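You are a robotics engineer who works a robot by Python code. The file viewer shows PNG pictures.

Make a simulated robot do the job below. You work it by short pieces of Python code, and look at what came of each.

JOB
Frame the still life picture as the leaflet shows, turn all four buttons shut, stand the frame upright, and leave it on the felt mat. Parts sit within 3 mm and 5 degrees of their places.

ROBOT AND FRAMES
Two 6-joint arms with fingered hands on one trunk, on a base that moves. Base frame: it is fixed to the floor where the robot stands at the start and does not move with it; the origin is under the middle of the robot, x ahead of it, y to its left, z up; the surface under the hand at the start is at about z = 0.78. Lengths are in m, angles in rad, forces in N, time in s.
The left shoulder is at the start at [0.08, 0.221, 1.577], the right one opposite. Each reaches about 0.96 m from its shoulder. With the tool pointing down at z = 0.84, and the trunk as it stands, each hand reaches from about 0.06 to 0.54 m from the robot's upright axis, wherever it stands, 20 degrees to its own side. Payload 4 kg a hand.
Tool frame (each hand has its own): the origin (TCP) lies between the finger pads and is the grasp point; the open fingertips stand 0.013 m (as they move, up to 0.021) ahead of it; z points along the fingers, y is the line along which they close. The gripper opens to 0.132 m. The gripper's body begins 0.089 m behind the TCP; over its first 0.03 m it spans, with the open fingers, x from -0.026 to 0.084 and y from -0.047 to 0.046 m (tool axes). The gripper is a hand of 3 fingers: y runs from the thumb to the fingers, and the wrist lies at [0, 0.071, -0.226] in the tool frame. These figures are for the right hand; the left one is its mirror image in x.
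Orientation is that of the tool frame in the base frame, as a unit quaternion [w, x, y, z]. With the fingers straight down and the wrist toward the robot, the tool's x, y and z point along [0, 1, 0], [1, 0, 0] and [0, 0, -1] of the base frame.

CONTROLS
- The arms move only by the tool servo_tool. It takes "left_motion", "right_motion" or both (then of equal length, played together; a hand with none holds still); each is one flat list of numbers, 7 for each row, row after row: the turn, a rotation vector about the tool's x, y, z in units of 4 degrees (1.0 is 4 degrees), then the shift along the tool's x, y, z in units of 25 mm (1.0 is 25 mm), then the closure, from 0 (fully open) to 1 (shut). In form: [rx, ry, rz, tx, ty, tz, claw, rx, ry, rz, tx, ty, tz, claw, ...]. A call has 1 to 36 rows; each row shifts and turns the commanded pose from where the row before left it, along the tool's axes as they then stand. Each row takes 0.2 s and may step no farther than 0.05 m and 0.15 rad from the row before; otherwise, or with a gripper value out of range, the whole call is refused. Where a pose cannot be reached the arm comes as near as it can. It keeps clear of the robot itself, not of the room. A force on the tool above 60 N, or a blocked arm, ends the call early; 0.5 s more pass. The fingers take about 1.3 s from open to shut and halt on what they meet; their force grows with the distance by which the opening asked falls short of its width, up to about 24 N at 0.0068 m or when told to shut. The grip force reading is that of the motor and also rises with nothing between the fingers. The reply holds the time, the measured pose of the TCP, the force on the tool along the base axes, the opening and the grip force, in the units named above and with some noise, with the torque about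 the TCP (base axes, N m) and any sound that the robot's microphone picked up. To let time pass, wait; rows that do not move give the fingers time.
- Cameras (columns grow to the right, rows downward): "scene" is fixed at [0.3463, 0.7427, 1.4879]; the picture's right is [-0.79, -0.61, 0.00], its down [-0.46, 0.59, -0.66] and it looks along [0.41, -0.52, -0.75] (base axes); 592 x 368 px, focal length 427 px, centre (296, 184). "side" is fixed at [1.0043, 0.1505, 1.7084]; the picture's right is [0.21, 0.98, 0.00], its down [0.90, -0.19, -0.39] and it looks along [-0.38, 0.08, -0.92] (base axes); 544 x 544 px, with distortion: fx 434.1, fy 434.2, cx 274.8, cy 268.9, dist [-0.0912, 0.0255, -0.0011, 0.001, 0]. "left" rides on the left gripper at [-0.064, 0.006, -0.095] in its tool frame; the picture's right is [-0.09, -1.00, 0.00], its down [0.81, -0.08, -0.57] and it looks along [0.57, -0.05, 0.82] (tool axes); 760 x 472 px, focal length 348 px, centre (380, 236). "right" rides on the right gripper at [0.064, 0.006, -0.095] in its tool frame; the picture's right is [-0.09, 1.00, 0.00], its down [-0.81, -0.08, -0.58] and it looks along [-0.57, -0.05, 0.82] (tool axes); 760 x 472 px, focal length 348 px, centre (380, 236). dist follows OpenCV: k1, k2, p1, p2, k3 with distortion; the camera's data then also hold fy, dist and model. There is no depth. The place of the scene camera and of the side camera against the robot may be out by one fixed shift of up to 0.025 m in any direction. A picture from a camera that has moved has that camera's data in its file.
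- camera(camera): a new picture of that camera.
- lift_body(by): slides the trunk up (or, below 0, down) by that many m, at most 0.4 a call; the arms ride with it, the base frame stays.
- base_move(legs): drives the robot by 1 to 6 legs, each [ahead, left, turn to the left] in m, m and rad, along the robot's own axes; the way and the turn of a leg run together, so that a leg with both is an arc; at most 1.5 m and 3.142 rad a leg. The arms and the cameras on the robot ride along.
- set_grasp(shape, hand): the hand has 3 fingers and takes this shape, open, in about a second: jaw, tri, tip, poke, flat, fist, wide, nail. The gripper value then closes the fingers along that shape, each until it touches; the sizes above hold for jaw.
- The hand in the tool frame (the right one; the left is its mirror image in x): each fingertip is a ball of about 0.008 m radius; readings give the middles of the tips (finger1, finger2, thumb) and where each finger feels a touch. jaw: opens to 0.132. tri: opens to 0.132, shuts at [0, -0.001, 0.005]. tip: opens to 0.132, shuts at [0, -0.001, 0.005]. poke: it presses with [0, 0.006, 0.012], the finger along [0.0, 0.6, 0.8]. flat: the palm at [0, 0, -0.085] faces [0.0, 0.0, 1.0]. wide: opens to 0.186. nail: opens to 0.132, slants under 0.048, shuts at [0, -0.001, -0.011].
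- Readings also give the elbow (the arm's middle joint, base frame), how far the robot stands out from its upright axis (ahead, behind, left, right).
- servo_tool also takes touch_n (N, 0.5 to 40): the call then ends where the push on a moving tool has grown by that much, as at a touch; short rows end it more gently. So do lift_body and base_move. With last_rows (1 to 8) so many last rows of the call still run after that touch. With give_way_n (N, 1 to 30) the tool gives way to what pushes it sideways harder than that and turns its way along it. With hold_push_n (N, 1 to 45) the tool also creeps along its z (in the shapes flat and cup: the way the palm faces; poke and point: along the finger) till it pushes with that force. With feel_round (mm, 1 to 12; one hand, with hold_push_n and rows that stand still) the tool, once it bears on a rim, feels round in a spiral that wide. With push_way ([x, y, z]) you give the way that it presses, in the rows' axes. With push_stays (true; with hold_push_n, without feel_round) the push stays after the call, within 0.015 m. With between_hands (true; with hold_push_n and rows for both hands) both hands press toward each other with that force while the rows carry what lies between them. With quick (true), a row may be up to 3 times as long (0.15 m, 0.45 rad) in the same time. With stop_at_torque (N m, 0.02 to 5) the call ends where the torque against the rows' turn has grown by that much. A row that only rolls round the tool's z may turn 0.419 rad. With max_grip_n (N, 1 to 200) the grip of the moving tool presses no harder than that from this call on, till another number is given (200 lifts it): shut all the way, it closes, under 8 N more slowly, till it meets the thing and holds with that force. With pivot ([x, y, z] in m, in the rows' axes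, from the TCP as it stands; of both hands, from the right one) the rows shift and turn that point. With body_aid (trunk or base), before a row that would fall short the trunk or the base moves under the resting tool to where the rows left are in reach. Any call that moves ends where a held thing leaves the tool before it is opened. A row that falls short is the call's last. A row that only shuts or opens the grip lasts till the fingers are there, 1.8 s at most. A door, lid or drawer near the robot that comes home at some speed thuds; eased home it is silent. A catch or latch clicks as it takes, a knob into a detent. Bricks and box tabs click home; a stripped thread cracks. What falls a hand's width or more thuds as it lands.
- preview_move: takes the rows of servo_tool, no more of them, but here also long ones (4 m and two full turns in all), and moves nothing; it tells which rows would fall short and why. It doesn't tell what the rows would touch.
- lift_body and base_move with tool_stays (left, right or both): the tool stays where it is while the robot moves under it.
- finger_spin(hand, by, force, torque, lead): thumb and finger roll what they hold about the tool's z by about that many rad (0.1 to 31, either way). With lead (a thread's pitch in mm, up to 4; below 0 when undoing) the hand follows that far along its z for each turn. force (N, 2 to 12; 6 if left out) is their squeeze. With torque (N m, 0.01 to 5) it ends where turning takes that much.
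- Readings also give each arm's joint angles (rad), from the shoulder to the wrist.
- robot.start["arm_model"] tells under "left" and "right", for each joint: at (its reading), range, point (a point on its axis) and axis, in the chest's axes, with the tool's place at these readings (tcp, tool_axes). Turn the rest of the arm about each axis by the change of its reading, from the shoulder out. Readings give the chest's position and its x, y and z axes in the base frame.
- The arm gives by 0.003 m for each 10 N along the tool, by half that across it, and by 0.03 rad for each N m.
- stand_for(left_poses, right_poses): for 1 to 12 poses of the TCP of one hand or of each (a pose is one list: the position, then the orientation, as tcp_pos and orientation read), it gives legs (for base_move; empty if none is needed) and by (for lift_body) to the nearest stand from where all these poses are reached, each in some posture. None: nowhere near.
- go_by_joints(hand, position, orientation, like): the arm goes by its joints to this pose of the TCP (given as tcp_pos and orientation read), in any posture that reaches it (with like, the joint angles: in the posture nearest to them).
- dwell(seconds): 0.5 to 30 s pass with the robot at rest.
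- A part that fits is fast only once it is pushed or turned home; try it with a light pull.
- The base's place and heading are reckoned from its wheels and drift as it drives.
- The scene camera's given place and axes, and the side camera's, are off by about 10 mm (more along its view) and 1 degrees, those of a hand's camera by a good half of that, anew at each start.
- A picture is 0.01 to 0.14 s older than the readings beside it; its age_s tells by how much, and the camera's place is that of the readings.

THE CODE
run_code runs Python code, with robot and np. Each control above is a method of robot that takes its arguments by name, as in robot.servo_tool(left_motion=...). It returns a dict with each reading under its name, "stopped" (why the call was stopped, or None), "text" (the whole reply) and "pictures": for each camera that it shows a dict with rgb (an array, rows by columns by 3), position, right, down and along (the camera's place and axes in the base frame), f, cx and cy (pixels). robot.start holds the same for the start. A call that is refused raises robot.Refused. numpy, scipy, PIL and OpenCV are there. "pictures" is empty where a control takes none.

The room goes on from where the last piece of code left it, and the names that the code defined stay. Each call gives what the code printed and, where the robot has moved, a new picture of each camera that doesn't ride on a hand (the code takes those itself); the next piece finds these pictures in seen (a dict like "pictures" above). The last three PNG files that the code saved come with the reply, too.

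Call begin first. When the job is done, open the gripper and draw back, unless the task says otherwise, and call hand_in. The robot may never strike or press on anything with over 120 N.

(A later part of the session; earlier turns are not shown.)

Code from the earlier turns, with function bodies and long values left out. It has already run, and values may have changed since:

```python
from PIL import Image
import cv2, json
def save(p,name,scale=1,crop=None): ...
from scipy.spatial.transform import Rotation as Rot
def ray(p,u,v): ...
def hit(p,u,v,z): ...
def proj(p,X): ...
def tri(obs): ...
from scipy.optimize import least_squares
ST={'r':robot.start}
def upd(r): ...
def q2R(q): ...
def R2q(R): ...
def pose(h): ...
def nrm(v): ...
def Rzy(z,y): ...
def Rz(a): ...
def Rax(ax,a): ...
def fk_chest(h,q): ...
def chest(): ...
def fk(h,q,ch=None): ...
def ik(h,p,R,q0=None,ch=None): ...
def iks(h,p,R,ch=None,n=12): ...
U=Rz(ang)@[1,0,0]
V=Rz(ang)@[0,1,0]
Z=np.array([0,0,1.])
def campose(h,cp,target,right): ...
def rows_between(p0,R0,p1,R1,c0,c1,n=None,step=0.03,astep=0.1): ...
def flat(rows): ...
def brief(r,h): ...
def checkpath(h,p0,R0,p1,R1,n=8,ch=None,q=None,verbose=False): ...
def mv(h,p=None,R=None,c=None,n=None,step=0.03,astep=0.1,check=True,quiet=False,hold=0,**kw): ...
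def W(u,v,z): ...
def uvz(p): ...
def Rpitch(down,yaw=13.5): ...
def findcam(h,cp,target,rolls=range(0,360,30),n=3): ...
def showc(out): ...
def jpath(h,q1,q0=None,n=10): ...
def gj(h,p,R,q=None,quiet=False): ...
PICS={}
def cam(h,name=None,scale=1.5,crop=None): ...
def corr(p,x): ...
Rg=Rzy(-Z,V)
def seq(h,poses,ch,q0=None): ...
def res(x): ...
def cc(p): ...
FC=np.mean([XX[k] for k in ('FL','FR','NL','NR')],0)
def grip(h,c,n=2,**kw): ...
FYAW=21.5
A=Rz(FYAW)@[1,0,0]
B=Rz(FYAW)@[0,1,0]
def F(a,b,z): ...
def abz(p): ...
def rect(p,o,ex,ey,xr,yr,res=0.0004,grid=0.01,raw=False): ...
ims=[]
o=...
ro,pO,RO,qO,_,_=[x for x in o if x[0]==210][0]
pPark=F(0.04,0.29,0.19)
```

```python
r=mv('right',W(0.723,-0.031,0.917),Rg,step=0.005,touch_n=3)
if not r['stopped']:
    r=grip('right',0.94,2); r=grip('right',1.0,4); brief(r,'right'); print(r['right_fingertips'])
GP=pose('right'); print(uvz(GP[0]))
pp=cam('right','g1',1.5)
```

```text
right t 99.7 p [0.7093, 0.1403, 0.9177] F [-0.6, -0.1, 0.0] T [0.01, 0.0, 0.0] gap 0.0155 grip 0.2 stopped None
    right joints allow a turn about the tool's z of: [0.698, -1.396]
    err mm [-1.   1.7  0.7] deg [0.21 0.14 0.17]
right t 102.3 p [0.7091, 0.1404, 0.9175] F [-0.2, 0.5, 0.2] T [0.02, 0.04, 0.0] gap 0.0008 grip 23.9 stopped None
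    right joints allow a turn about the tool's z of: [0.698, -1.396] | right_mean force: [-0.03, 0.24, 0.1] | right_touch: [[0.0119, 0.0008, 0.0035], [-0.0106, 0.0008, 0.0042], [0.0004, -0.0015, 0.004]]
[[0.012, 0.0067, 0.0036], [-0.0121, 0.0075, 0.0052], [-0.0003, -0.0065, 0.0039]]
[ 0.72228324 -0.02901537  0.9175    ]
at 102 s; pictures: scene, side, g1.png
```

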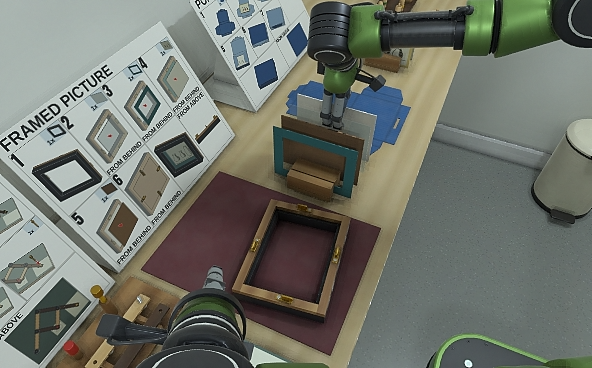

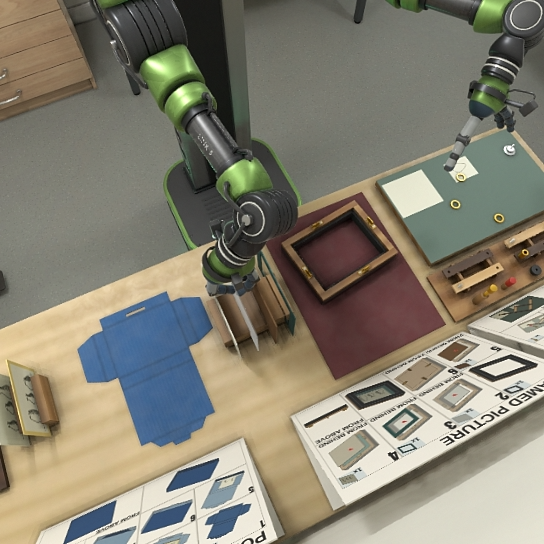

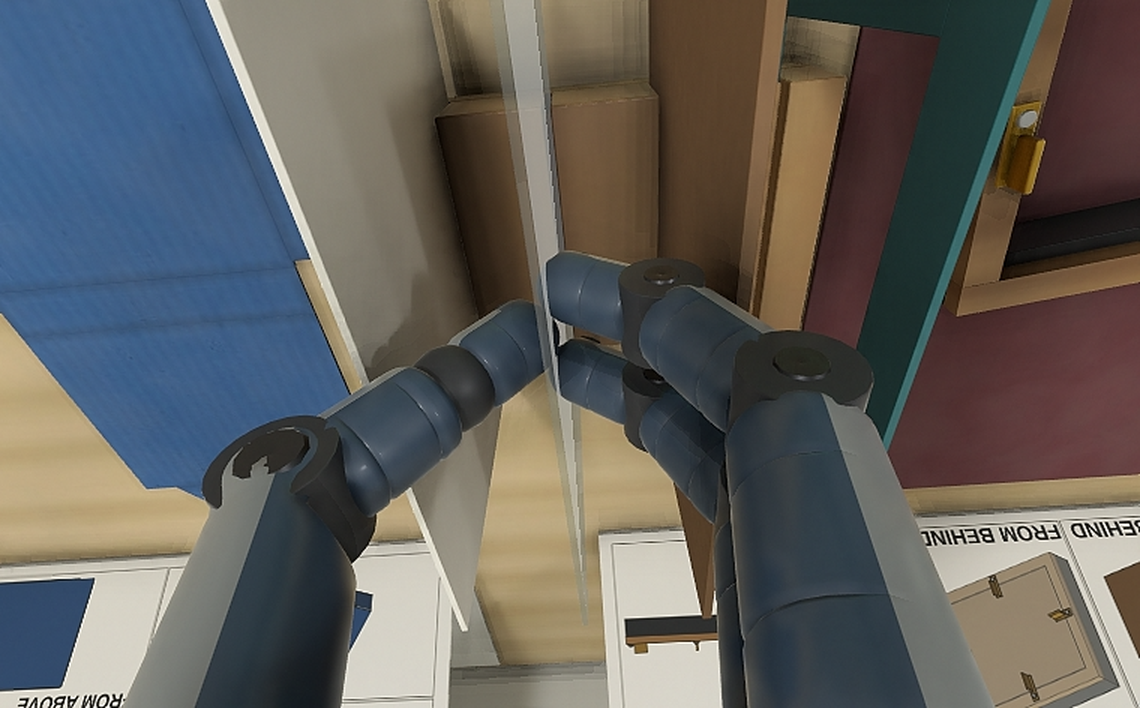

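```python
p0,R0=pose('right')
r=mv('right',p0+0.045*Z,R0,step=0.008,touch_n=6)
if not r['stopped']:
    r=mv('right',p0+0.155*Z,R0,step=0.02,hold=4)
print(r['right_joint angles'])
pp=cam('right','g2',1.5)
```

```text
right t 104.8 p [0.7087, 0.1401, 0.9622] F [0.6, 0.6, -0.6] T [0.02, 0.0, 0.03] gap 0.0008 grip 24.4 stopped None
    right joints allow a turn about the tool's z of: [4.538, -1.396] | right_touch: [[0.0119, 0.0007, 0.0036], [-0.0117, 0.001, 0.003], [-0.0002, -0.0012, 0.0034]]
    err mm [-0.4 -0.3 -0.3] deg [-0.11 -0.01  0.  ]
right t 106.9 p [0.7096, 0.141, 1.0724] F [0.0, 0.4, -0.3] T [-0.02, 0.01, -0.01] gap 0.0009 grip 23.7 stopped None
    right joints allow a turn about the tool's z of: [0.175, -1.396] | right_mean force: [-0.21, -0.1, -0.16] | right_touch: [[0.012, 0.0013, 0.0039], [-0.0114, 0.0013, 0.0039], [0.0004, -0.0003, 0.004]]
    err mm [ 0.5  0.6 -0.1] deg [-0.11 -0.01  0.  ]
[-0.155, 0.489, 0.0, 1.374, -0.73, -1.897, -1.637]
at 107 s; pictures: scene, side, g2.png
```

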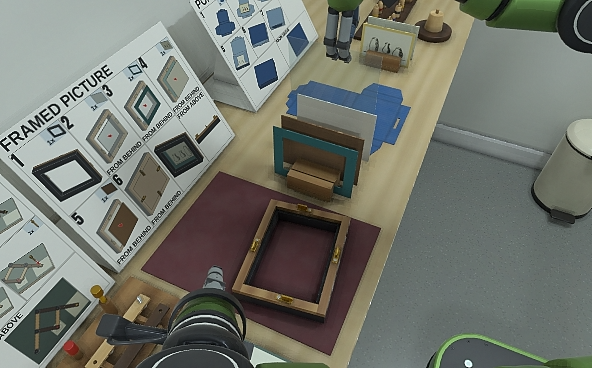

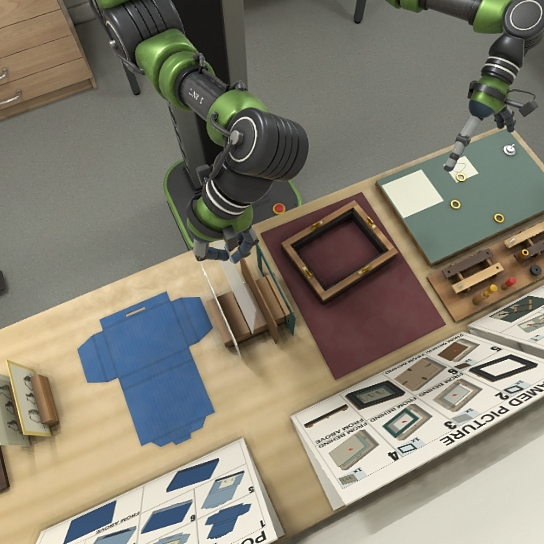

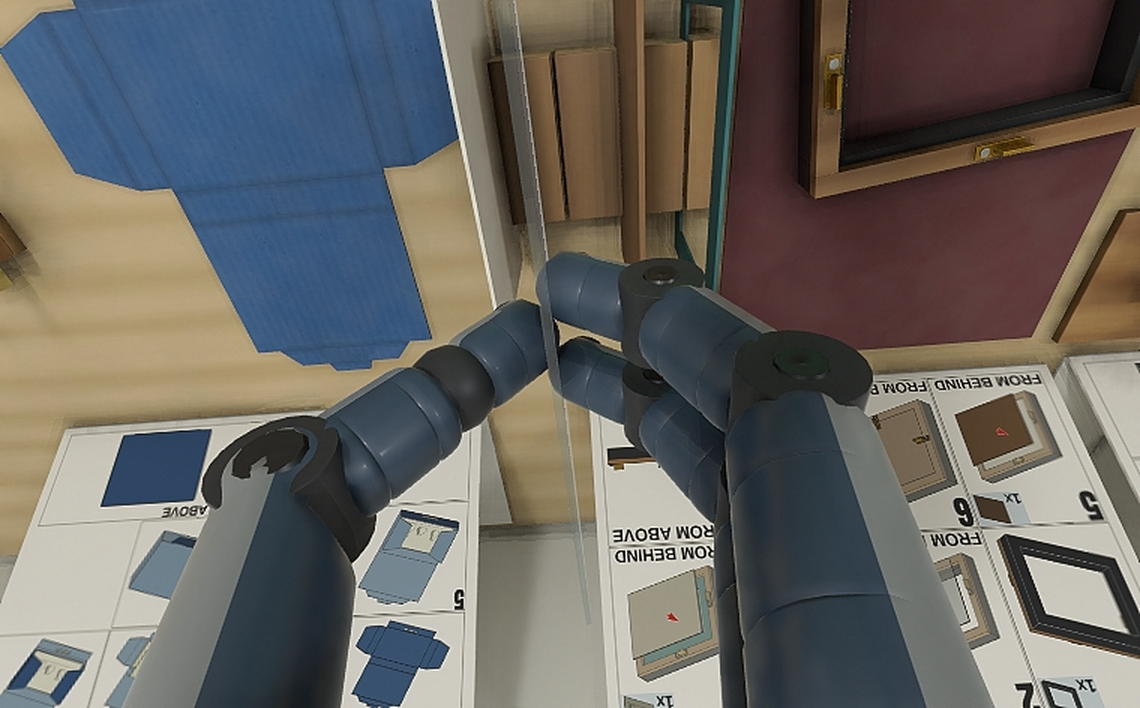

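```python
SW,SH=0.179,0.132
def sheet_in_tool(GP,top=0.9237,uc=0.739):
    p,R=GP; v=uvz(p)[1]
    return np.array([R.T@(W(uc+s*SW/2,v,top-t*SH)-p) for s,t in ((-1,0),(1,0),(1,1),(-1,1))])  # heldL, heldR, farR, farL
S=sheet_in_tool(GP); print(S.round(4))
def sweep(p1,R1,S):
    p0,R0=pose('right'); rv=Rot.from_matrix(R0.T@R1).as_rotvec()
    for t in np.linspace(0,1,6):
        c=(p0+(p1-p0)*t)+S@(R0@Rot.from_rotvec(rv*t).as_matrix()).T
        print(round(t,1),[uvz(x).round(3).tolist() for x in c])
bT=-S[:,0].mean()
p1=F(-0.03,bT-0.01,0.24); R1=Rpitch(45,FYAW)
sweep(p1,R1,S); print(checkpath('right',*pose('right'),p1,R1))
```

```text
[[ 0.0728  0.0002 -0.0061]
 [-0.1062 -0.0003 -0.0064]
 [-0.1064 -0.0008  0.1256]
 [ 0.0726 -0.0003  0.1259]]
0.0 [[0.65, -0.029, 1.079], [0.829, -0.029, 1.079], [0.829, -0.029, 0.947], [0.65, -0.029, 0.947]]
0.2 [[0.641, 0.043, 1.069], [0.812, -0.006, 1.085], [0.829, 0.009, 0.955], [0.657, 0.058, 0.938]]
0.4 [[0.637, 0.114, 1.062], [0.786, 0.019, 1.087], [0.823, 0.042, 0.962], [0.673, 0.138, 0.937]]
0.6 [[0.638, 0.182, 1.058], [0.753, 0.048, 1.083], [0.81, 0.074, 0.967], [0.695, 0.209, 0.942]]
0.8 [[0.643, 0.247, 1.058], [0.715, 0.083, 1.074], [0.791, 0.106, 0.969], [0.719, 0.269, 0.952]]
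1.0 [[0.65, 0.305, 1.061], [0.674, 0.128, 1.061], [0.766, 0.141, 0.967], [0.742, 0.318, 0.967]]
(np.float64(0.017341696274162276), np.float64(0.28558401312894843), array([-0.60581119,  0.241846  ,  0.        ,  1.63887162, -0.04027584,
       -1.80372442,  0.46714249]))
at 107 s; pictures: none, as the robot has not moved
```

```python
def testroute(route,S=None,h='right'):
    p0,R0=pose(h); q=None
    for p1,R1 in route:
        w,mx,q=checkpath(h,p0,R0,p1,R1,q=q,n=10); s=''
        if S is not None:
            rv=Rot.from_matrix(R0.T@R1).as_rotvec(); zs=[]
            for t in np.linspace(0,1,12):
                c=(p0+(p1-p0)*t)+S@(R0@Rot.from_rotvec(rv*t).as_matrix()).T
                if min(x@V for x in c)<0.07: zs.append(c[:,2].min())
            s=round(min(zs),3) if zs else None
        print(round(w,4),round(mx,2),q.round(2),'low over rack',s); p0,R0=p1,R1
Rm=Rz(-45)@Rax(U,35)@Rg
print(uvz(Rm[:,2]).round(2),uvz(Rm[:,1]).round(2))
route=[(W(0.70,0.03,1.06),Rz(-10)@Rax(U,25)@Rg),(W(0.68,0.16,1.04),Rz(-45)@Rax(U,45)@Rg),(F(-0.03,bT,0.16),Rpitch(42,FYAW))]
testroute(route,S)
```

```text
[ 0.41  0.41 -0.82] [0.58 0.58 0.57]
0.0 0.05 [-0.08  0.41  0.    1.48 -0.27 -1.95 -1.39] low over rack 0.943
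0.0 0.09 [-0.29  0.19  0.    1.67  0.04 -1.78 -0.47] low over rack 0.944
0.0 0.1 [-0.64  0.21  0.    1.43 -0.07 -1.52  0.51] low over rack None
at 107 s; pictures: none, as the robot has not moved
```

```python
for p1,R1 in route: r=mv('right',p1,R1,step=0.02,astep=0.07,quiet=True)
brief(r,'right')
r=mv('right',F(-0.035,bT,0.125),Rpitch(42,FYAW),step=0.01,hold=3)
pa=cam('left','a',1.5); pr=cam('right','b',1.5)
```

```text
right t 114.3 p [0.5882, 0.3901, 0.9742] F [0.5, -0.1, -0.4] T [0.01, 0.03, 0.03] gap 0.0006 grip 23.9 stopped None
    right joints allow a turn about the tool's z of: [2.269, -3.84] | right_touch: [[0.0123, 0.0008, 0.0038], [-0.0108, 0.0005, 0.0036], [-0.0001, -0.0016, 0.003]]
right t 115.7 p [0.5817, 0.3893, 0.9424] F [0.0, -0.3, -0.3] T [-0.01, 0.02, 0.0] gap 0.0003 grip 24.0 stopped None
    right joints allow a turn about the tool's z of: [2.094, -3.84] | right_mean force: [0.1, -0.25, -0.65] | right_touch: [[0.0124, 0.0008, 0.0045], [-0.0106, 0.0013, 0.0041], [0.0001, -0.0012, 0.0041]]
    err mm [-1.1 -0.5  1.1] deg [-0.01  0.03 -0.45]
at 116 s; pictures: scene, side, a.png, b.png
```

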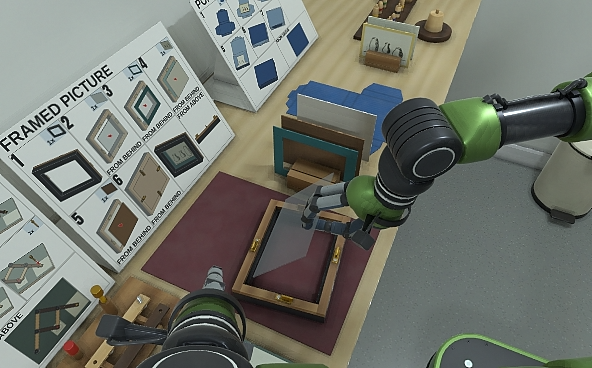

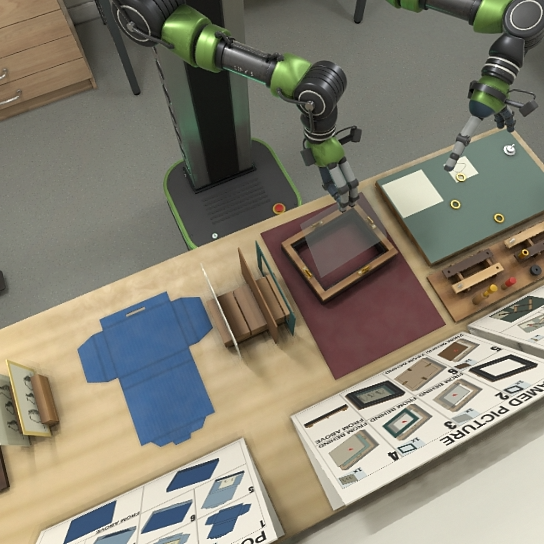

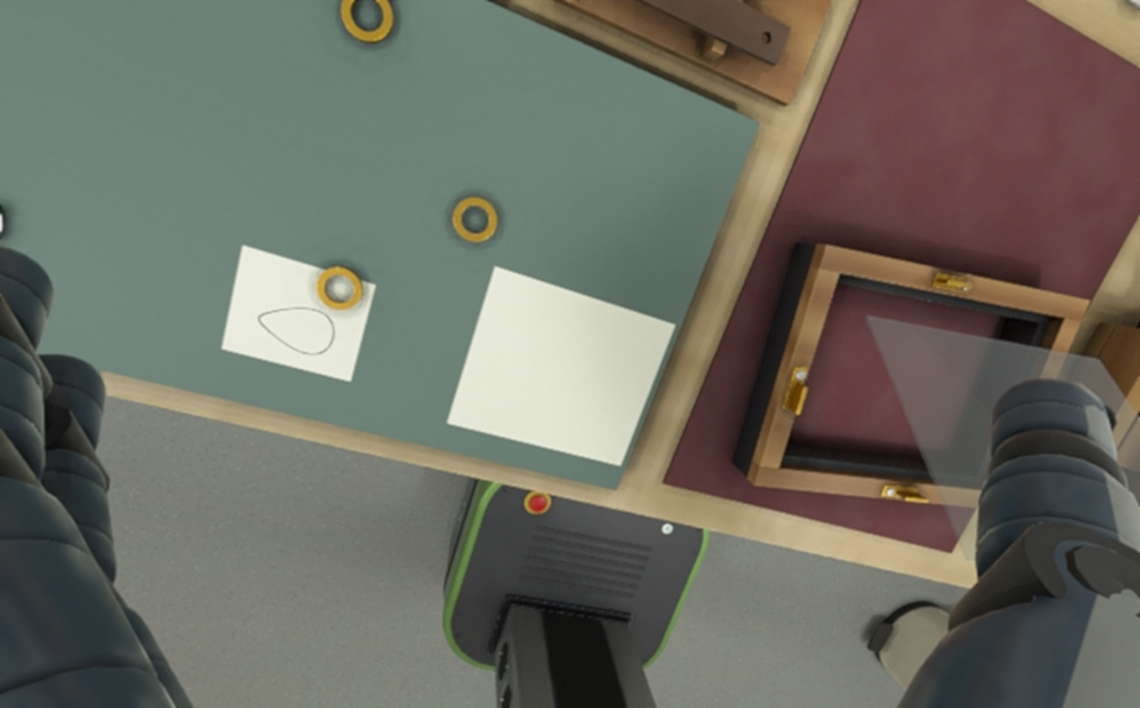

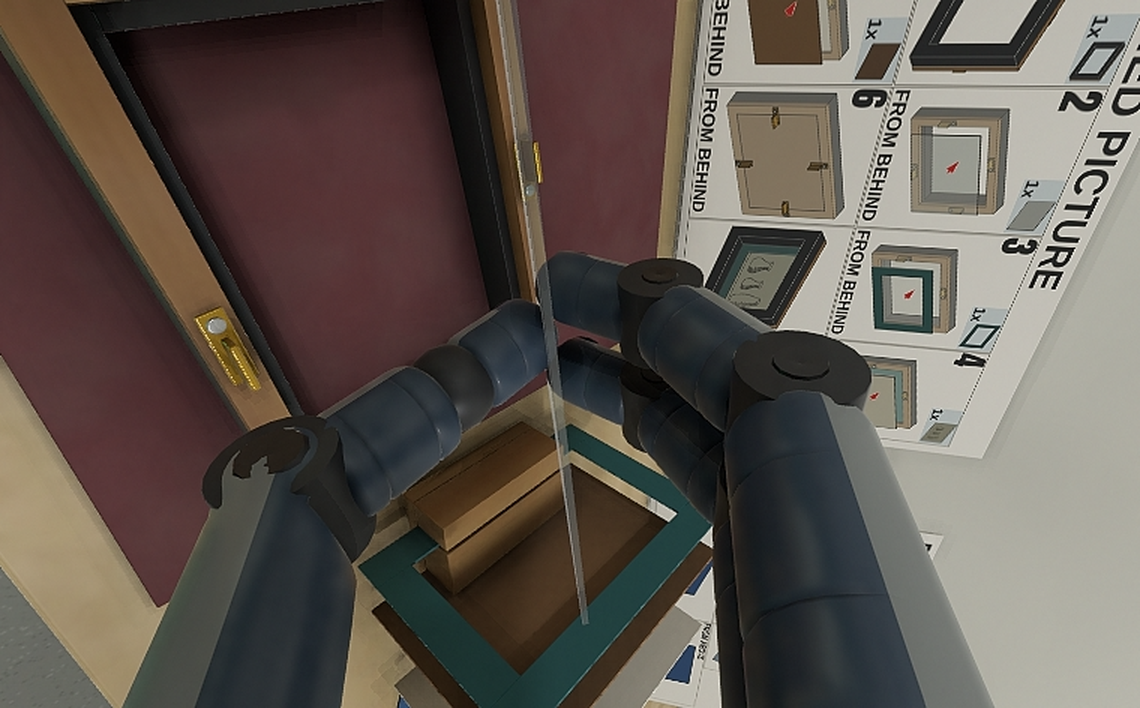

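```python
from scipy.ndimage import map_coordinates, gaussian_filter
def edge_meas(p,segs,k,ns=24,img=None,thr=3):
    out=[]
    for si,(X0,X1,rngs) in enumerate(segs):
        ts=np.concatenate([np.linspace(a,b,max(3,int(ns*(b-a)))) for a,b in rngs])
        P=X0+ts[:,None]*(X1-X0); uv=proj(p,P); e=proj(p,[X0,X1]); d=nrm(e[1]-e[0]); n=np.array([-d[1],d[0]])
        ss=np.arange(-k-1,k+1.01,0.25)
        for t,c in zip(ts,uv):
            if not(k+4<c[0]<img.shape[1]-k-4 and k+4<c[1]<img.shape[0]-k-4): continue
            pts=c+ss[:,None,None]*n+np.arange(-2,3)[None,:,None]*d
            pr=np.stack([map_coordinates(img[...,ch],[pts[...,1]-0.5,pts[...,0]-0.5],order=1).mean(1) for ch in range(3)],1)
            g=np.linalg.norm(pr[4:]-pr[:-4],axis=1); sc=ss[2:-2]; i=int(np.argmax(g))
            if i in (0,len(g)-1) or g[i]<thr: continue
            lo=max(0,i-3);hi=min(len(g),i+4); w=np.clip(g[lo:hi]-0.6*g[i],0,None)
            out.append((si,t,c+n*(w@sc[lo:hi])/w.sum(),n))
    return out
def fit_edges(camf,segf,x0,sig,rgb,ks=(6,3,2,1.5),thr=3):
    img=np.stack([gaussian_filter(rgb[...,c].astype(float),0.6) for c in range(3)],2); x=np.array(x0,float)
    for k in ks:
        m=edge_meas(camf(x),segf(x),k,img=img,thr=thr)
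        si=np.array([a[0] for a in m]); t=np.array([a[1] for a in m]); uv=np.array([a[2] for a in m]); n=np.array([a[3] for a in m])
        def f(x):
            sg=segf(x); X0=np.array([s[0] for s in sg])[si]; X1=np.array([s[1] for s in sg])[si]
            return np.r_[((proj(camf(x),X0+t[:,None]*(X1-X0))-uv)*n).sum(1)/0.4,(x-x0)/sig]
        s=least_squares(f,x,loss='cauchy',f_scale=1.5,x_scale=sig); x=s.x
    rr=s.fun[:len(m)]*0.4
    return x,[(int((si==j).sum()),round(float(np.median(rr[si==j])),2),round(float(np.median(np.abs(rr[si==j]))),2)) if (si==j).any() else None for j in range(len(segf(x)))]
FD=dict(ow=0.2104,oh=0.1635,iw=0.1804,ih=0.1335)
def rectsegs(c,ea,eb,h,w,rng=((0.04,0.96),)):
    P=[c+sa*h/2*ea+sb*w/2*eb for sa,sb in ((-1,1),(-1,-1),(1,-1),(1,1))]
    return [(P[i],P[(i+1)%4],rng) for i in range(4)]  # near,right,far,left
RB=((0.04,0.3),(0.7,0.96))
def framesegs(d=None,inner=True):
    d=d or FD
    return rectsegs(FC,A,B,d['oh'],d['ow'],RB)+(rectsegs(FC,A,B,d['ih'],d['iw'],RB) if inner else [])
def overlay(p,segs,name,scale=2,crop=None,col=(0,255,0)):
    im=cv2.resize(np.ascontiguousarray(p['rgb']),None,fx=scale,fy=scale,interpolation=cv2.INTER_CUBIC)
    for X0,X1,_ in segs:
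        for uv in proj(p,X0+np.linspace(0,1,25)[:,None]*(X1-X0)):
            if np.all(np.abs(uv)<3000): cv2.circle(im,(int(uv[0]*scale),int(uv[1]*scale)),1,col,-1)
    if crop: im=im[crop[1]*scale:crop[3]*scale,crop[0]*scale:crop[2]*scale]
    if name: Image.fromarray(im).save(name)
    return im
for v in ('fr1','fv3','fv4','fv2','fv0'):
    pc=cc(PICS[v])
    x,q=fit_edges(lambda x:corr(pc,x[:6]),lambda x:framesegs(dict(ow=0.2104,oh=x[6],iw=x[7],ih=x[8])),np.r_[np.zeros(6),0.1635,0.1804,0.1335],np.r_[[0.0015]*3,[0.003]*3,[0.002]*3],pc['rgb'],ks=(3,2,1.5))
    print(v,(x[:3]*1000).round(1),np.degrees(x[3:6]).round(2),(x[6:]*1000).round(2),q)
r=mv('right',F(-0.055,bT,0.085),Rpitch(27,FYAW),step=0.01,astep=0.05,hold=3)
mv('left',pO+0.01*Z,RO,hold=3)
pa=cam('left','a',2)
```

```text
fr1 [-0.1 -0.6  0.2] [-0.21  0.13 -0.  ] [164.36 180.98 134.93] [(12, 0.01, 0.02), (12, 0.07, 0.08), (12, -0.02, 0.03), (12, -0.04, 0.09), (12, -0.0, 0.03), (12, -0.05, 0.08), (12, 0.02, 0.04), (12, 0.03, 0.05)]
fv3 [ 1.8 -1.4  0.9] [-0.21 -0.02  0.06] [164.42 180.82 134.41] [(12, 0.05, 0.06), (12, 0.02, 0.04), (12, -0.05, 0.06), (12, -0.05, 0.09), (12, -0.04, 0.04), (12, 0.0, 0.03), (12, 0.0, 0.03), (12, 0.03, 0.07)]
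fv4 [-0.8 -1.3  0.9] [-0.19 -0.03  0.08] [164.39 180.76 134.54] [(12, -0.03, 0.04), (12, 0.02, 0.03), (12, -0.01, 0.03), (12, -0.05, 0.08), (12, 0.01, 0.02), (12, -0.03, 0.05), (12, -0.01, 0.02), (12, 0.03, 0.03)]
fv2 [-1.  -0.1  0. ] [-0.15 -0.11 -0.02] [164.46 180.32 134.53] [(12, -0.01, 0.01), (12, -0.03, 0.05), (12, 0.01, 0.02), (11, 0.05, 0.21), (12, -0.0, 0.04), (12, 0.01, 0.04), (12, -0.03, 0.03), (12, -0.07, 0.14)]
fv0 [-0.3 -0.9  0.6] [-0.05 -0.    0.06] [164.2  180.23 134.46] [(12, -0.01, 0.04), (11, 0.12, 0.12), (12, 0.01, 0.05), (12, -0.07, 0.07), (12, -0.02, 0.02), (12, -0.05, 0.05), (12, 0.01, 0.02), (12, 0.03, 0.1)]
right t 117.6 p [0.5642, 0.3825, 0.9] F [-0.3, 0.3, -1.0] T [0.0, 0.06, 0.0] gap 0.0002 grip 24.1 stopped None
    right joints allow a turn about the tool's z of: [1.396, -3.665] | right_mean force: [0.21, 0.31, -0.39] | right_touch: [[0.0118, 0.0006, 0.003], [-0.0114, 0.0006, 0.0034], [-0.0004, 0.0001, 0.0038]]
    err mm [ 0.  -0.  -1.3] deg [ 0.08 -0.16 -0.06]
left t 120.1 p [0.6726, 0.4401, 0.9586] F [0.1, 0.0, 0.2] T [0.01, -0.01, -0.02] gap 0.1825 grip 0.1 stopped None
    left joints allow a turn about the tool's z of: [5.061, -0.873] | left_mean force: [0.1, -0.33, -0.13]
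    err mm [1.1 0.9 2.8] deg [ 0.16  0.1  -0.  ]
at 120 s; pictures: scene, side, a.png
```

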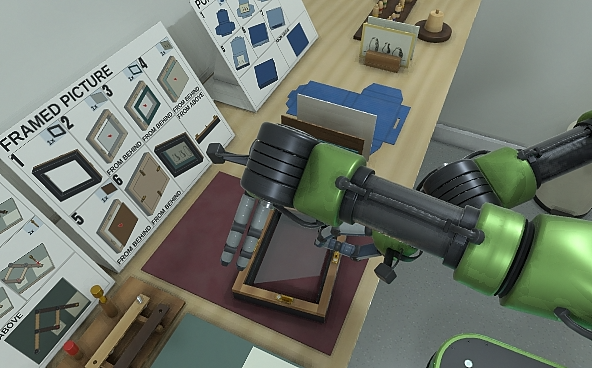

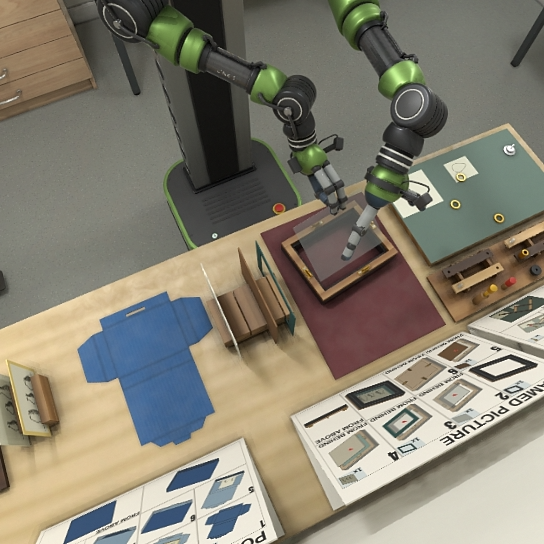

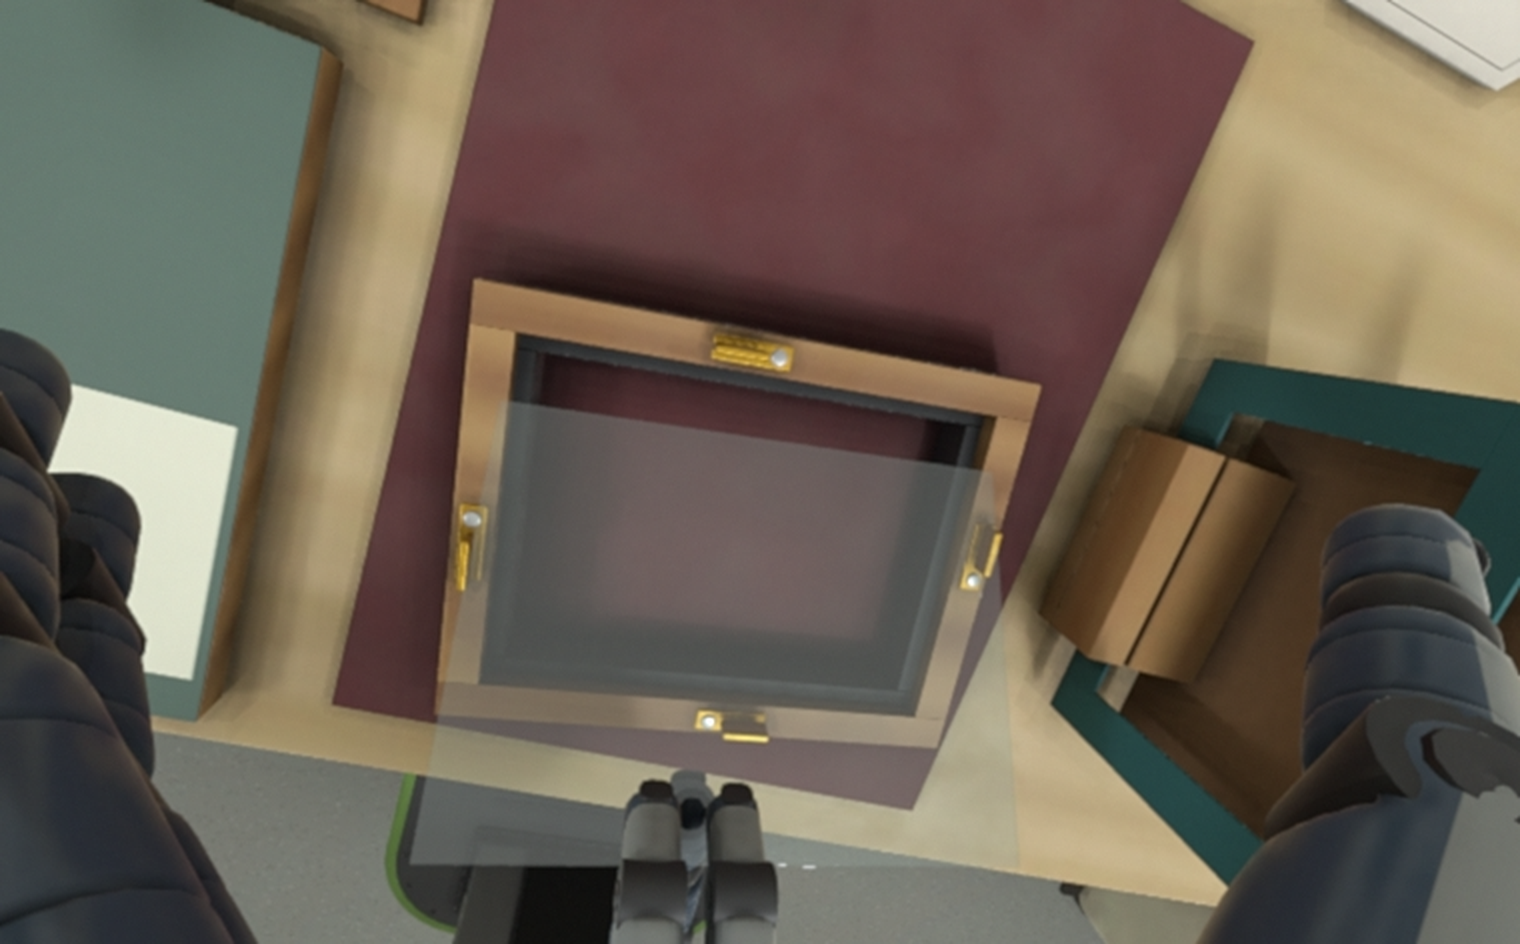

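```python
FD=dict(ow=0.2104,oh=0.1644,iw=0.1805,ih=0.1345)
SW,SH=0.1785,0.1323
def lock(p,inner=False,show=False):
    pc=cc(p)
    x,q=fit_edges(lambda x:corr(pc,x),lambda x:framesegs(inner=inner),np.zeros(6),np.r_[[0.0012]*3,[0.003]*3],pc['rgb'],ks=(5,3,2,1.5))
    if show: print('lock',(x[:3]*1000).round(1),np.degrees(x[3:]).round(2),q)
    return corr(pc,x)
def sheetgeo(x):
    # x: far-edge middle a,b,z ; tilt ; yaw ; roll
    R=Rz(np.degrees(x[4]))@Rax(A,np.degrees(x[5]))@Rax(B,np.degrees(x[3]))
    ea,eb=R@A,R@B
    return F(*x[:3])-ea*SH/2,ea,eb
def sheetsegs(x):
    c,ea,eb=sheetgeo(x); s=rectsegs(c,ea,eb,SH,SW); s[0]=(s[0][0],s[0][1],((0.04,0.28),(0.66,0.96))); return s
def sheetcorners(x): return np.array([s[0] for s in sheetsegs(x)])
def fitsheet(p,x0,ks=(6,3,2,1.5),show=True):
    pl=lock(p,show=show)
    x,q=fit_edges(lambda x:pl,sheetsegs,x0,np.r_[[0.004]*3,0.05,0.02,0.01],p['rgb'],ks=ks,thr=2)
    print('far mid',(x[:3]*1000).round(1),'tilt,yaw,roll',np.degrees(x[3:]).round(2),q)
    print('   corners hL,hR,fR,fL',[(abz(c)*1000).round(1).tolist() for c in sheetcorners(x)])
    return x,pl
pl=lock(pa)
uvs=np.array([(411,863),(1018,868),(993,470),(507,402)])/2
x0=least_squares(lambda x:(proj(pl,sheetcorners(x))-uvs).ravel(),[0.05,0,0.015,0.57,0,0]).x
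xs,pl=fitsheet(pa,x0,ks=(3,2,1.5))
overlay(pl,sheetsegs(xs)+framesegs(),'a.png',3,(180,120,560,460))
p,R=pose('right'); print('TCP',abz(p)*1000,'sheet in tool',((sheetcorners(xs)-p)@R*1000).round(1))
```

```text
lock [ 0.5 -0.9  0. ] [-0.2  -0.03  0.1 ] [(12, 0.0, 0.05), (11, -0.06, 0.09), (12, -0.0, 0.04), (12, 0.01, 0.08)]
far mid [46.9  1.2 14.4] tilt,yaw,roll [34.45  0.08  1.7 ] [(10, -0.12, 0.16), (20, 0.08, 0.18), (22, -0.05, 0.09), (20, 0.09, 0.24)]
   corners hL,hR,fR,fL [[-62.4, 88.0, 91.9], [-62.1, -90.4, 86.6], [47.0, -88.0, 11.7], [46.7, 90.4, 17.0]]
TCP [-55.08709841  16.29665342  83.9286322 ] sheet in tool [[  71.7    3.8  -10. ]
 [-106.7   -0.8   -7.6]
 [-104.5  -18.3  123.5]
 [  73.9  -13.7  121.2]]
at 120 s; pictures: a.png
```

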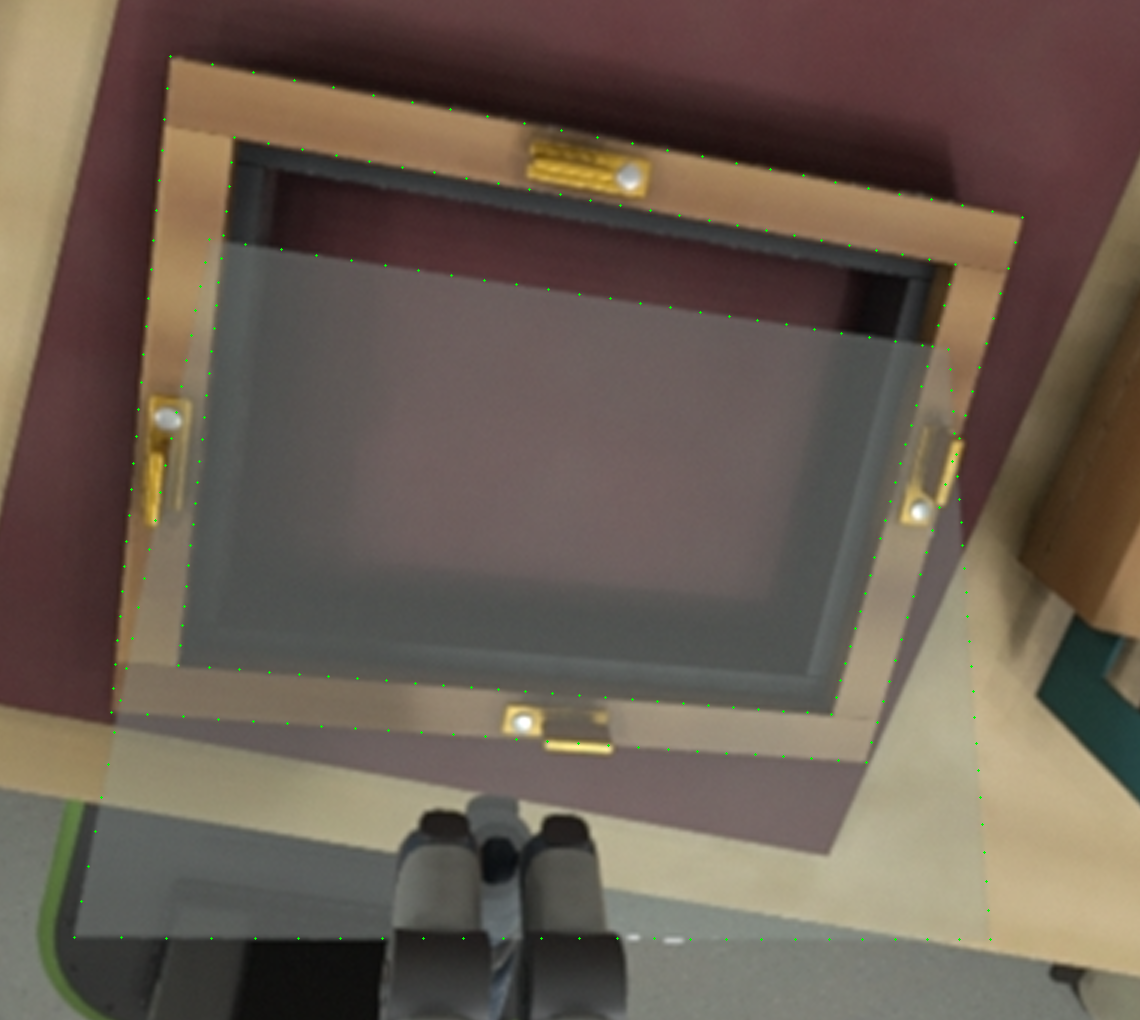

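```python
def sheetT(x):
    R=Rz(np.degrees(x[4]))@Rax(A,np.degrees(x[5]))@Rax(B,np.degrees(x[3])); return F(*x[:3]),R
def sheet_to(x,xt,**kw):
    a,Ra=sheetT(x); b,Rb=sheetT(xt); dR=Rb@Ra.T; p,R=pose('right')
    kw.setdefault('step',0.004); kw.setdefault('astep',0.02)
    return mv('right',b+dR@(p-a),dR@R,check=False,**kw)
def attach(x):
    a,Ra=sheetT(x); p,R=pose('right'); ST['att']=(R.T@(a-p),R.T@Ra)
def predict():
    p,R=pose('right'); a=p+R@ST['att'][0]; Ra=R@ST['att'][1]
    M=np.stack([A,B,Z],1); e=Rot.from_matrix(M.T@Ra@M).as_euler('ZXY')
    return np.r_[abz(a),e[2],e[0],e[1]]
def look(name='a.png',ks=(4,2,1.5)):
    pa=cam('left'); ST['pa']=pa; x,pl=fitsheet(pa,predict(),ks=ks); attach(x); ST['pl']=pl
    if name: overlay(pl,sheetsegs(x),name,3,(180,120,560,460))
    return x
attach(xs); print(predict()-xs)
sheet_to(xs,np.r_[0.060,0,0.004,np.radians(32),0,0],hold=3)
xs=look()
```

```text
[ 2.08166817e-17 -2.84060969e-17  4.16333634e-17  1.11022302e-16
  2.42861287e-17  1.63064007e-16]
right t 121.8 p [0.5742, 0.389, 0.885] F [0.0, -0.4, 0.4] T [0.01, 0.03, 0.01] gap 0.0002 grip 23.8 stopped None
    right joints allow a turn about the tool's z of: [1.222, -1.745] | right_mean force: [0.11, 0.08, -0.6] | right_touch: [[0.0113, 0.0013, 0.0028], [-0.0112, 0.0016, 0.0041], [0.0004, -0.0017, 0.0047]]
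    err mm [0.7 2.3 0.1] deg [0.15 0.03 0.13]
lock [ 0.5 -0.8 -0.1] [-0.18 -0.04  0.11] [(12, -0.02, 0.07), (11, -0.07, 0.1), (12, -0.0, 0.04), (12, 0.02, 0.06)]
far mid [61.1  2.3  4.7] tilt,yaw,roll [32.12  0.04  0.38] [(8, -0.4, 0.5), (19, 0.08, 0.23), (22, -0.1, 0.11), (18, 0.06, 0.2)]
   corners hL,hR,fR,fL [[-51.0, 91.0, 75.7], [-50.9, -87.5, 74.5], [61.2, -86.9, 4.2], [61.1, 91.6, 5.3]]
at 122 s; pictures: scene, side, a.png
```

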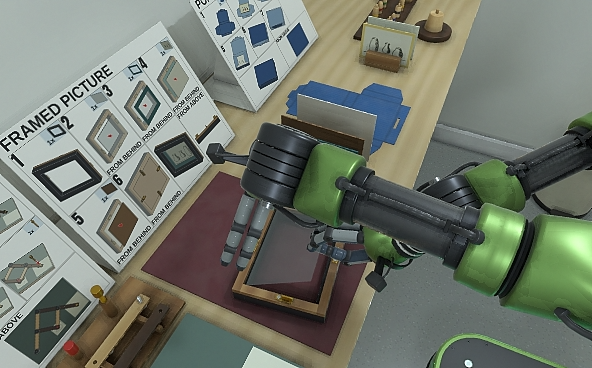

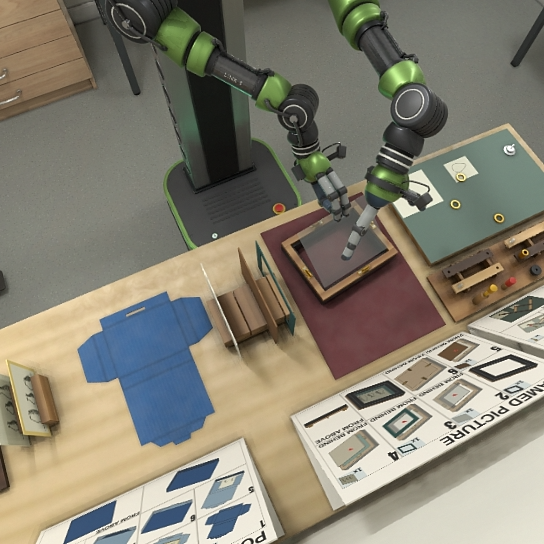

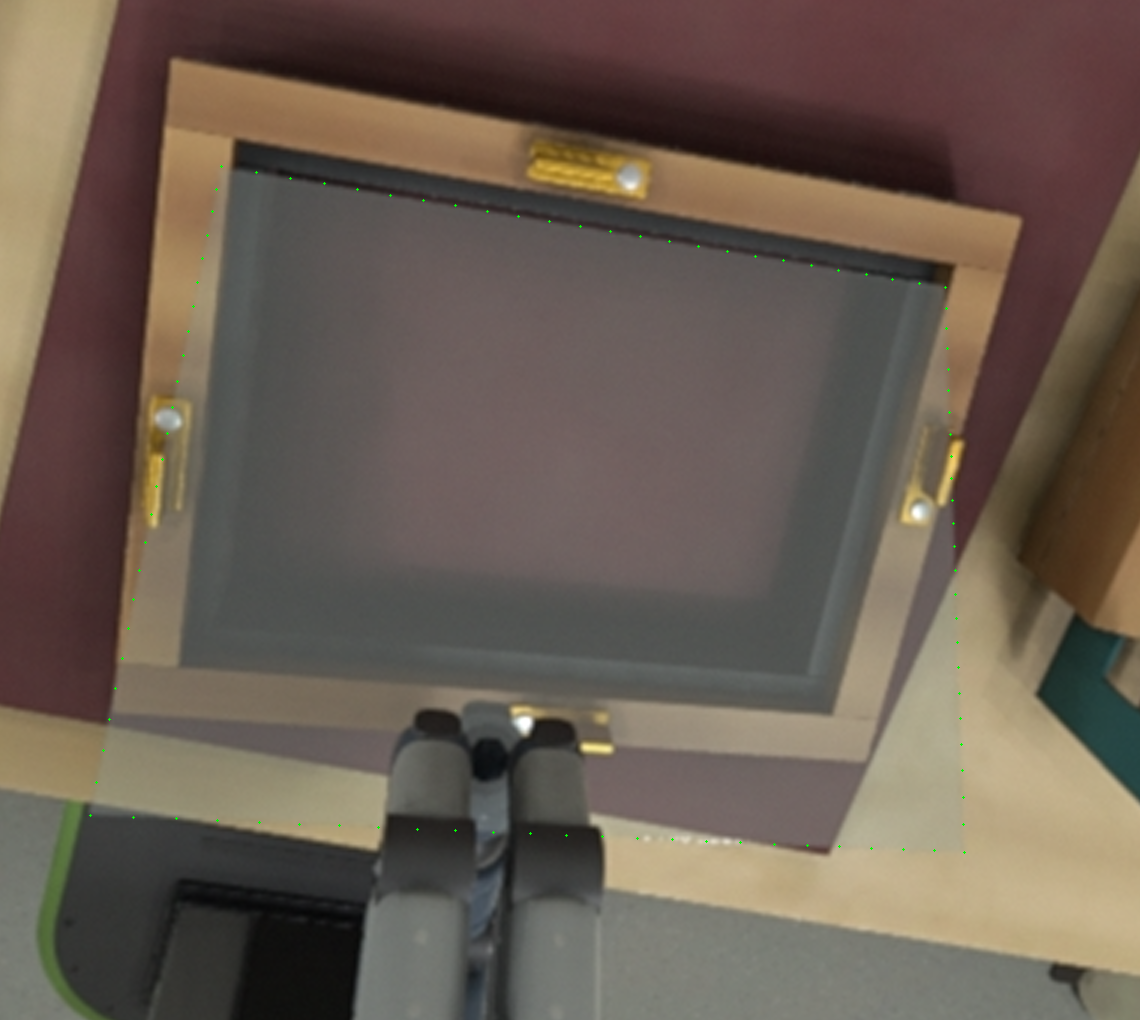

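```python
def settle(xt,tol=0.0005,it=4):
    for i in range(it):
        x=predict(); e=x-xt
        if abs(e[1])<tol and abs(e[0])<0.0012 and abs(e[2])<0.0012 and abs(e[4])<0.004: break
        sheet_to(x,xt,hold=2,quiet=True); x=predict(); print('  ->',(x[:3]*1000).round(1),np.degrees(x[3:]).round(2),ST['r']['right_contact_force'])
settle(np.r_[0.061,0,0.003,np.radians(32),0,0])
xs=look()
```

```text
-> [61.3 -0.6  2.9] [ 3.21e+01  3.00e-02 -1.10e-01] [0.4, 0.4, -0.3]
  -> [60.4  0.8  1.1] [ 3.21e+01  3.00e-02 -1.10e-01] [-0.1, -0.1, -0.3]
  -> [60.4 -0.3  4.5] [ 3.208e+01 -1.100e-01 -2.000e-02] [-0.4, 0.6, -0.3]
  -> [60.9  1.   3.7] [31.64  0.14  0.12] [0.3, -0.1, -0.3]
lock [ 0.6 -0.8  0. ] [-0.17 -0.07  0.09] [(12, 0.04, 0.06), (11, -0.04, 0.09), (12, 0.01, 0.04), (12, 0.03, 0.05)]
far mid [61.5 -0.3  2.9] tilt,yaw,roll [31.75  0.15 -0.14] [(11, -0.23, 0.36), (18, 0.07, 0.22), (22, -0.03, 0.04), (18, 0.02, 0.12)]
   corners hL,hR,fR,fL [[-51.3, 88.9, 72.3], [-50.8, -89.6, 72.8], [61.7, -89.5, 3.1], [61.2, 89.0, 2.7]]
at 125 s; pictures: scene, side, a.png
```

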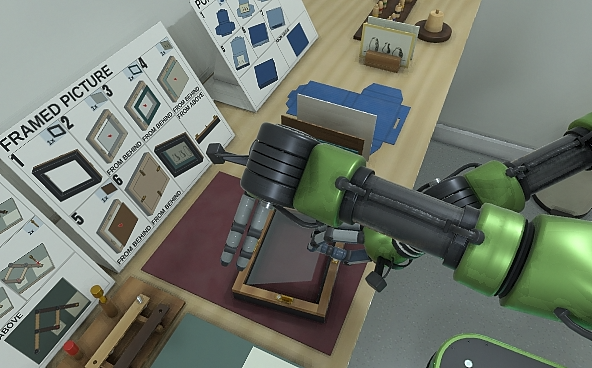

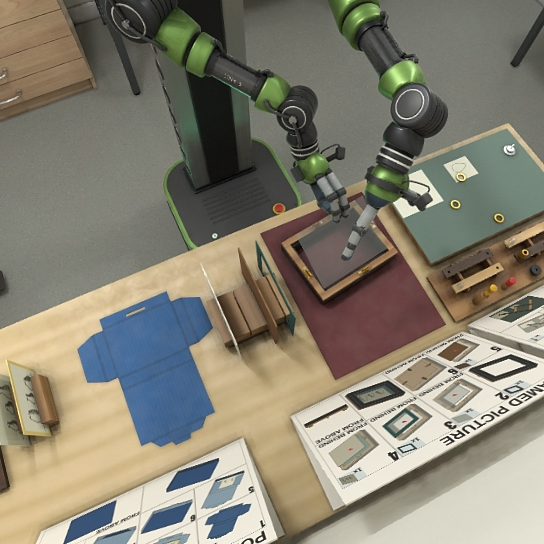

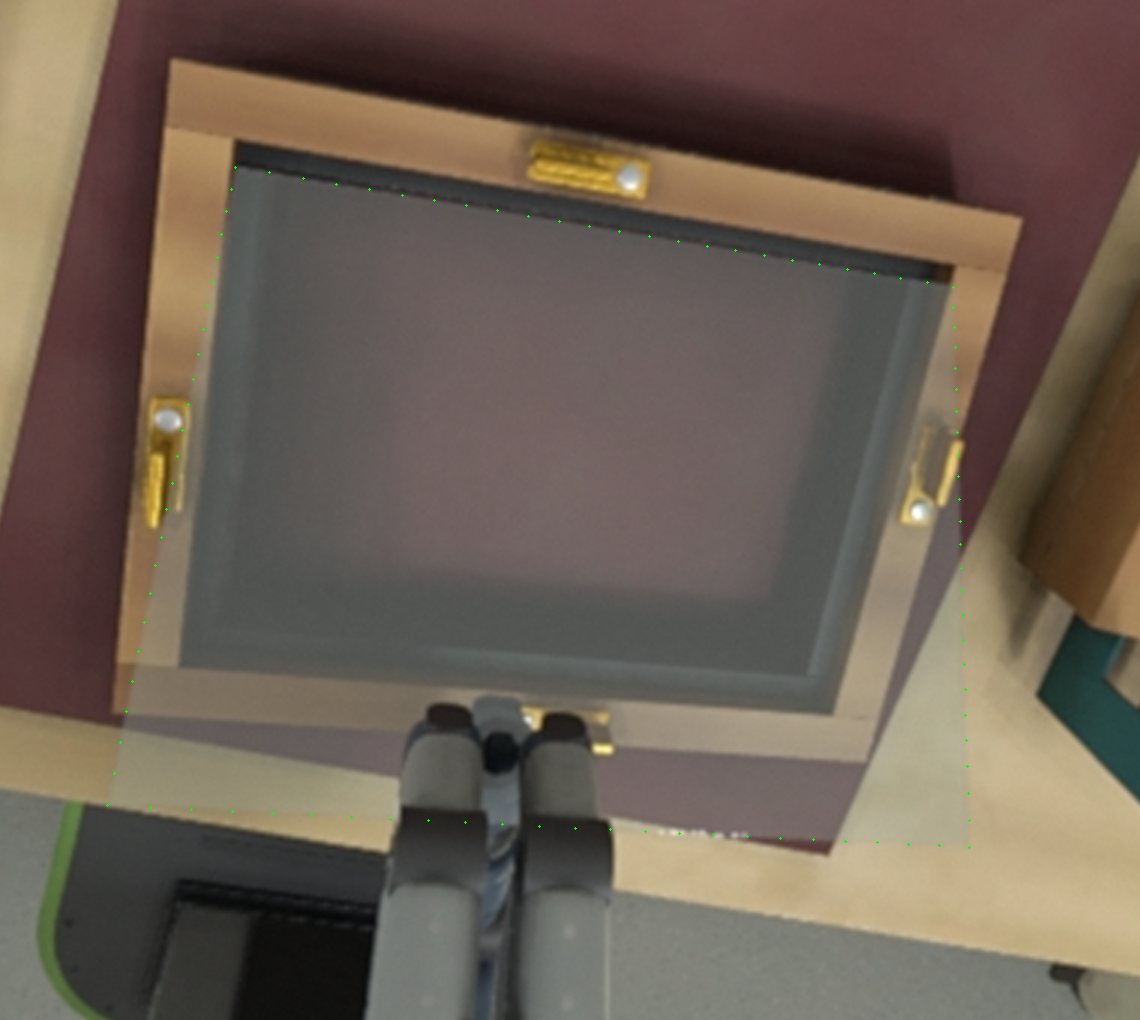

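```python
sheet_to(xs,np.r_[0.0615,0,-0.006,np.radians(31),0,0],step=0.002,hold=2,touch_n=3)
xs=look()
```

```text
right t 126.4 p [0.5732, 0.3874, 0.8713] F [0.1, -0.5, -0.4] T [0.01, 0.03, 0.01] gap 0.0002 grip 24.4 stopped None
    right joints allow a turn about the tool's z of: [1.047, -1.396] | right_mean force: [0.01, 0.2, -0.75] | right_touch: [[0.0116, 0.0006, 0.0032], [-0.0115, 0.0009, 0.0037], [-0.0001, -0.0003, 0.0042]]
    err mm [ 0.1 -0.3 -1.4] deg [-0.19  0.39  0.06]
lock [ 0.5 -0.9 -0. ] [-0.19 -0.04  0.08] [(12, 0.04, 0.06), (11, -0.04, 0.07), (12, -0.02, 0.05), (12, -0.01, 0.05)]
far mid [61.3  0.1 -6.4] tilt,yaw,roll [30.75  0.35 -0.15] [(11, -0.23, 0.23), (18, 0.05, 0.25), (22, -0.04, 0.08), (18, 0.06, 0.28)]
   corners hL,hR,fR,fL [[-53.0, 88.9, 61.0], [-51.9, -89.6, 61.4], [61.8, -89.1, -6.2], [60.7, 89.4, -6.6]]
at 126 s; pictures: scene, side, a.png
```

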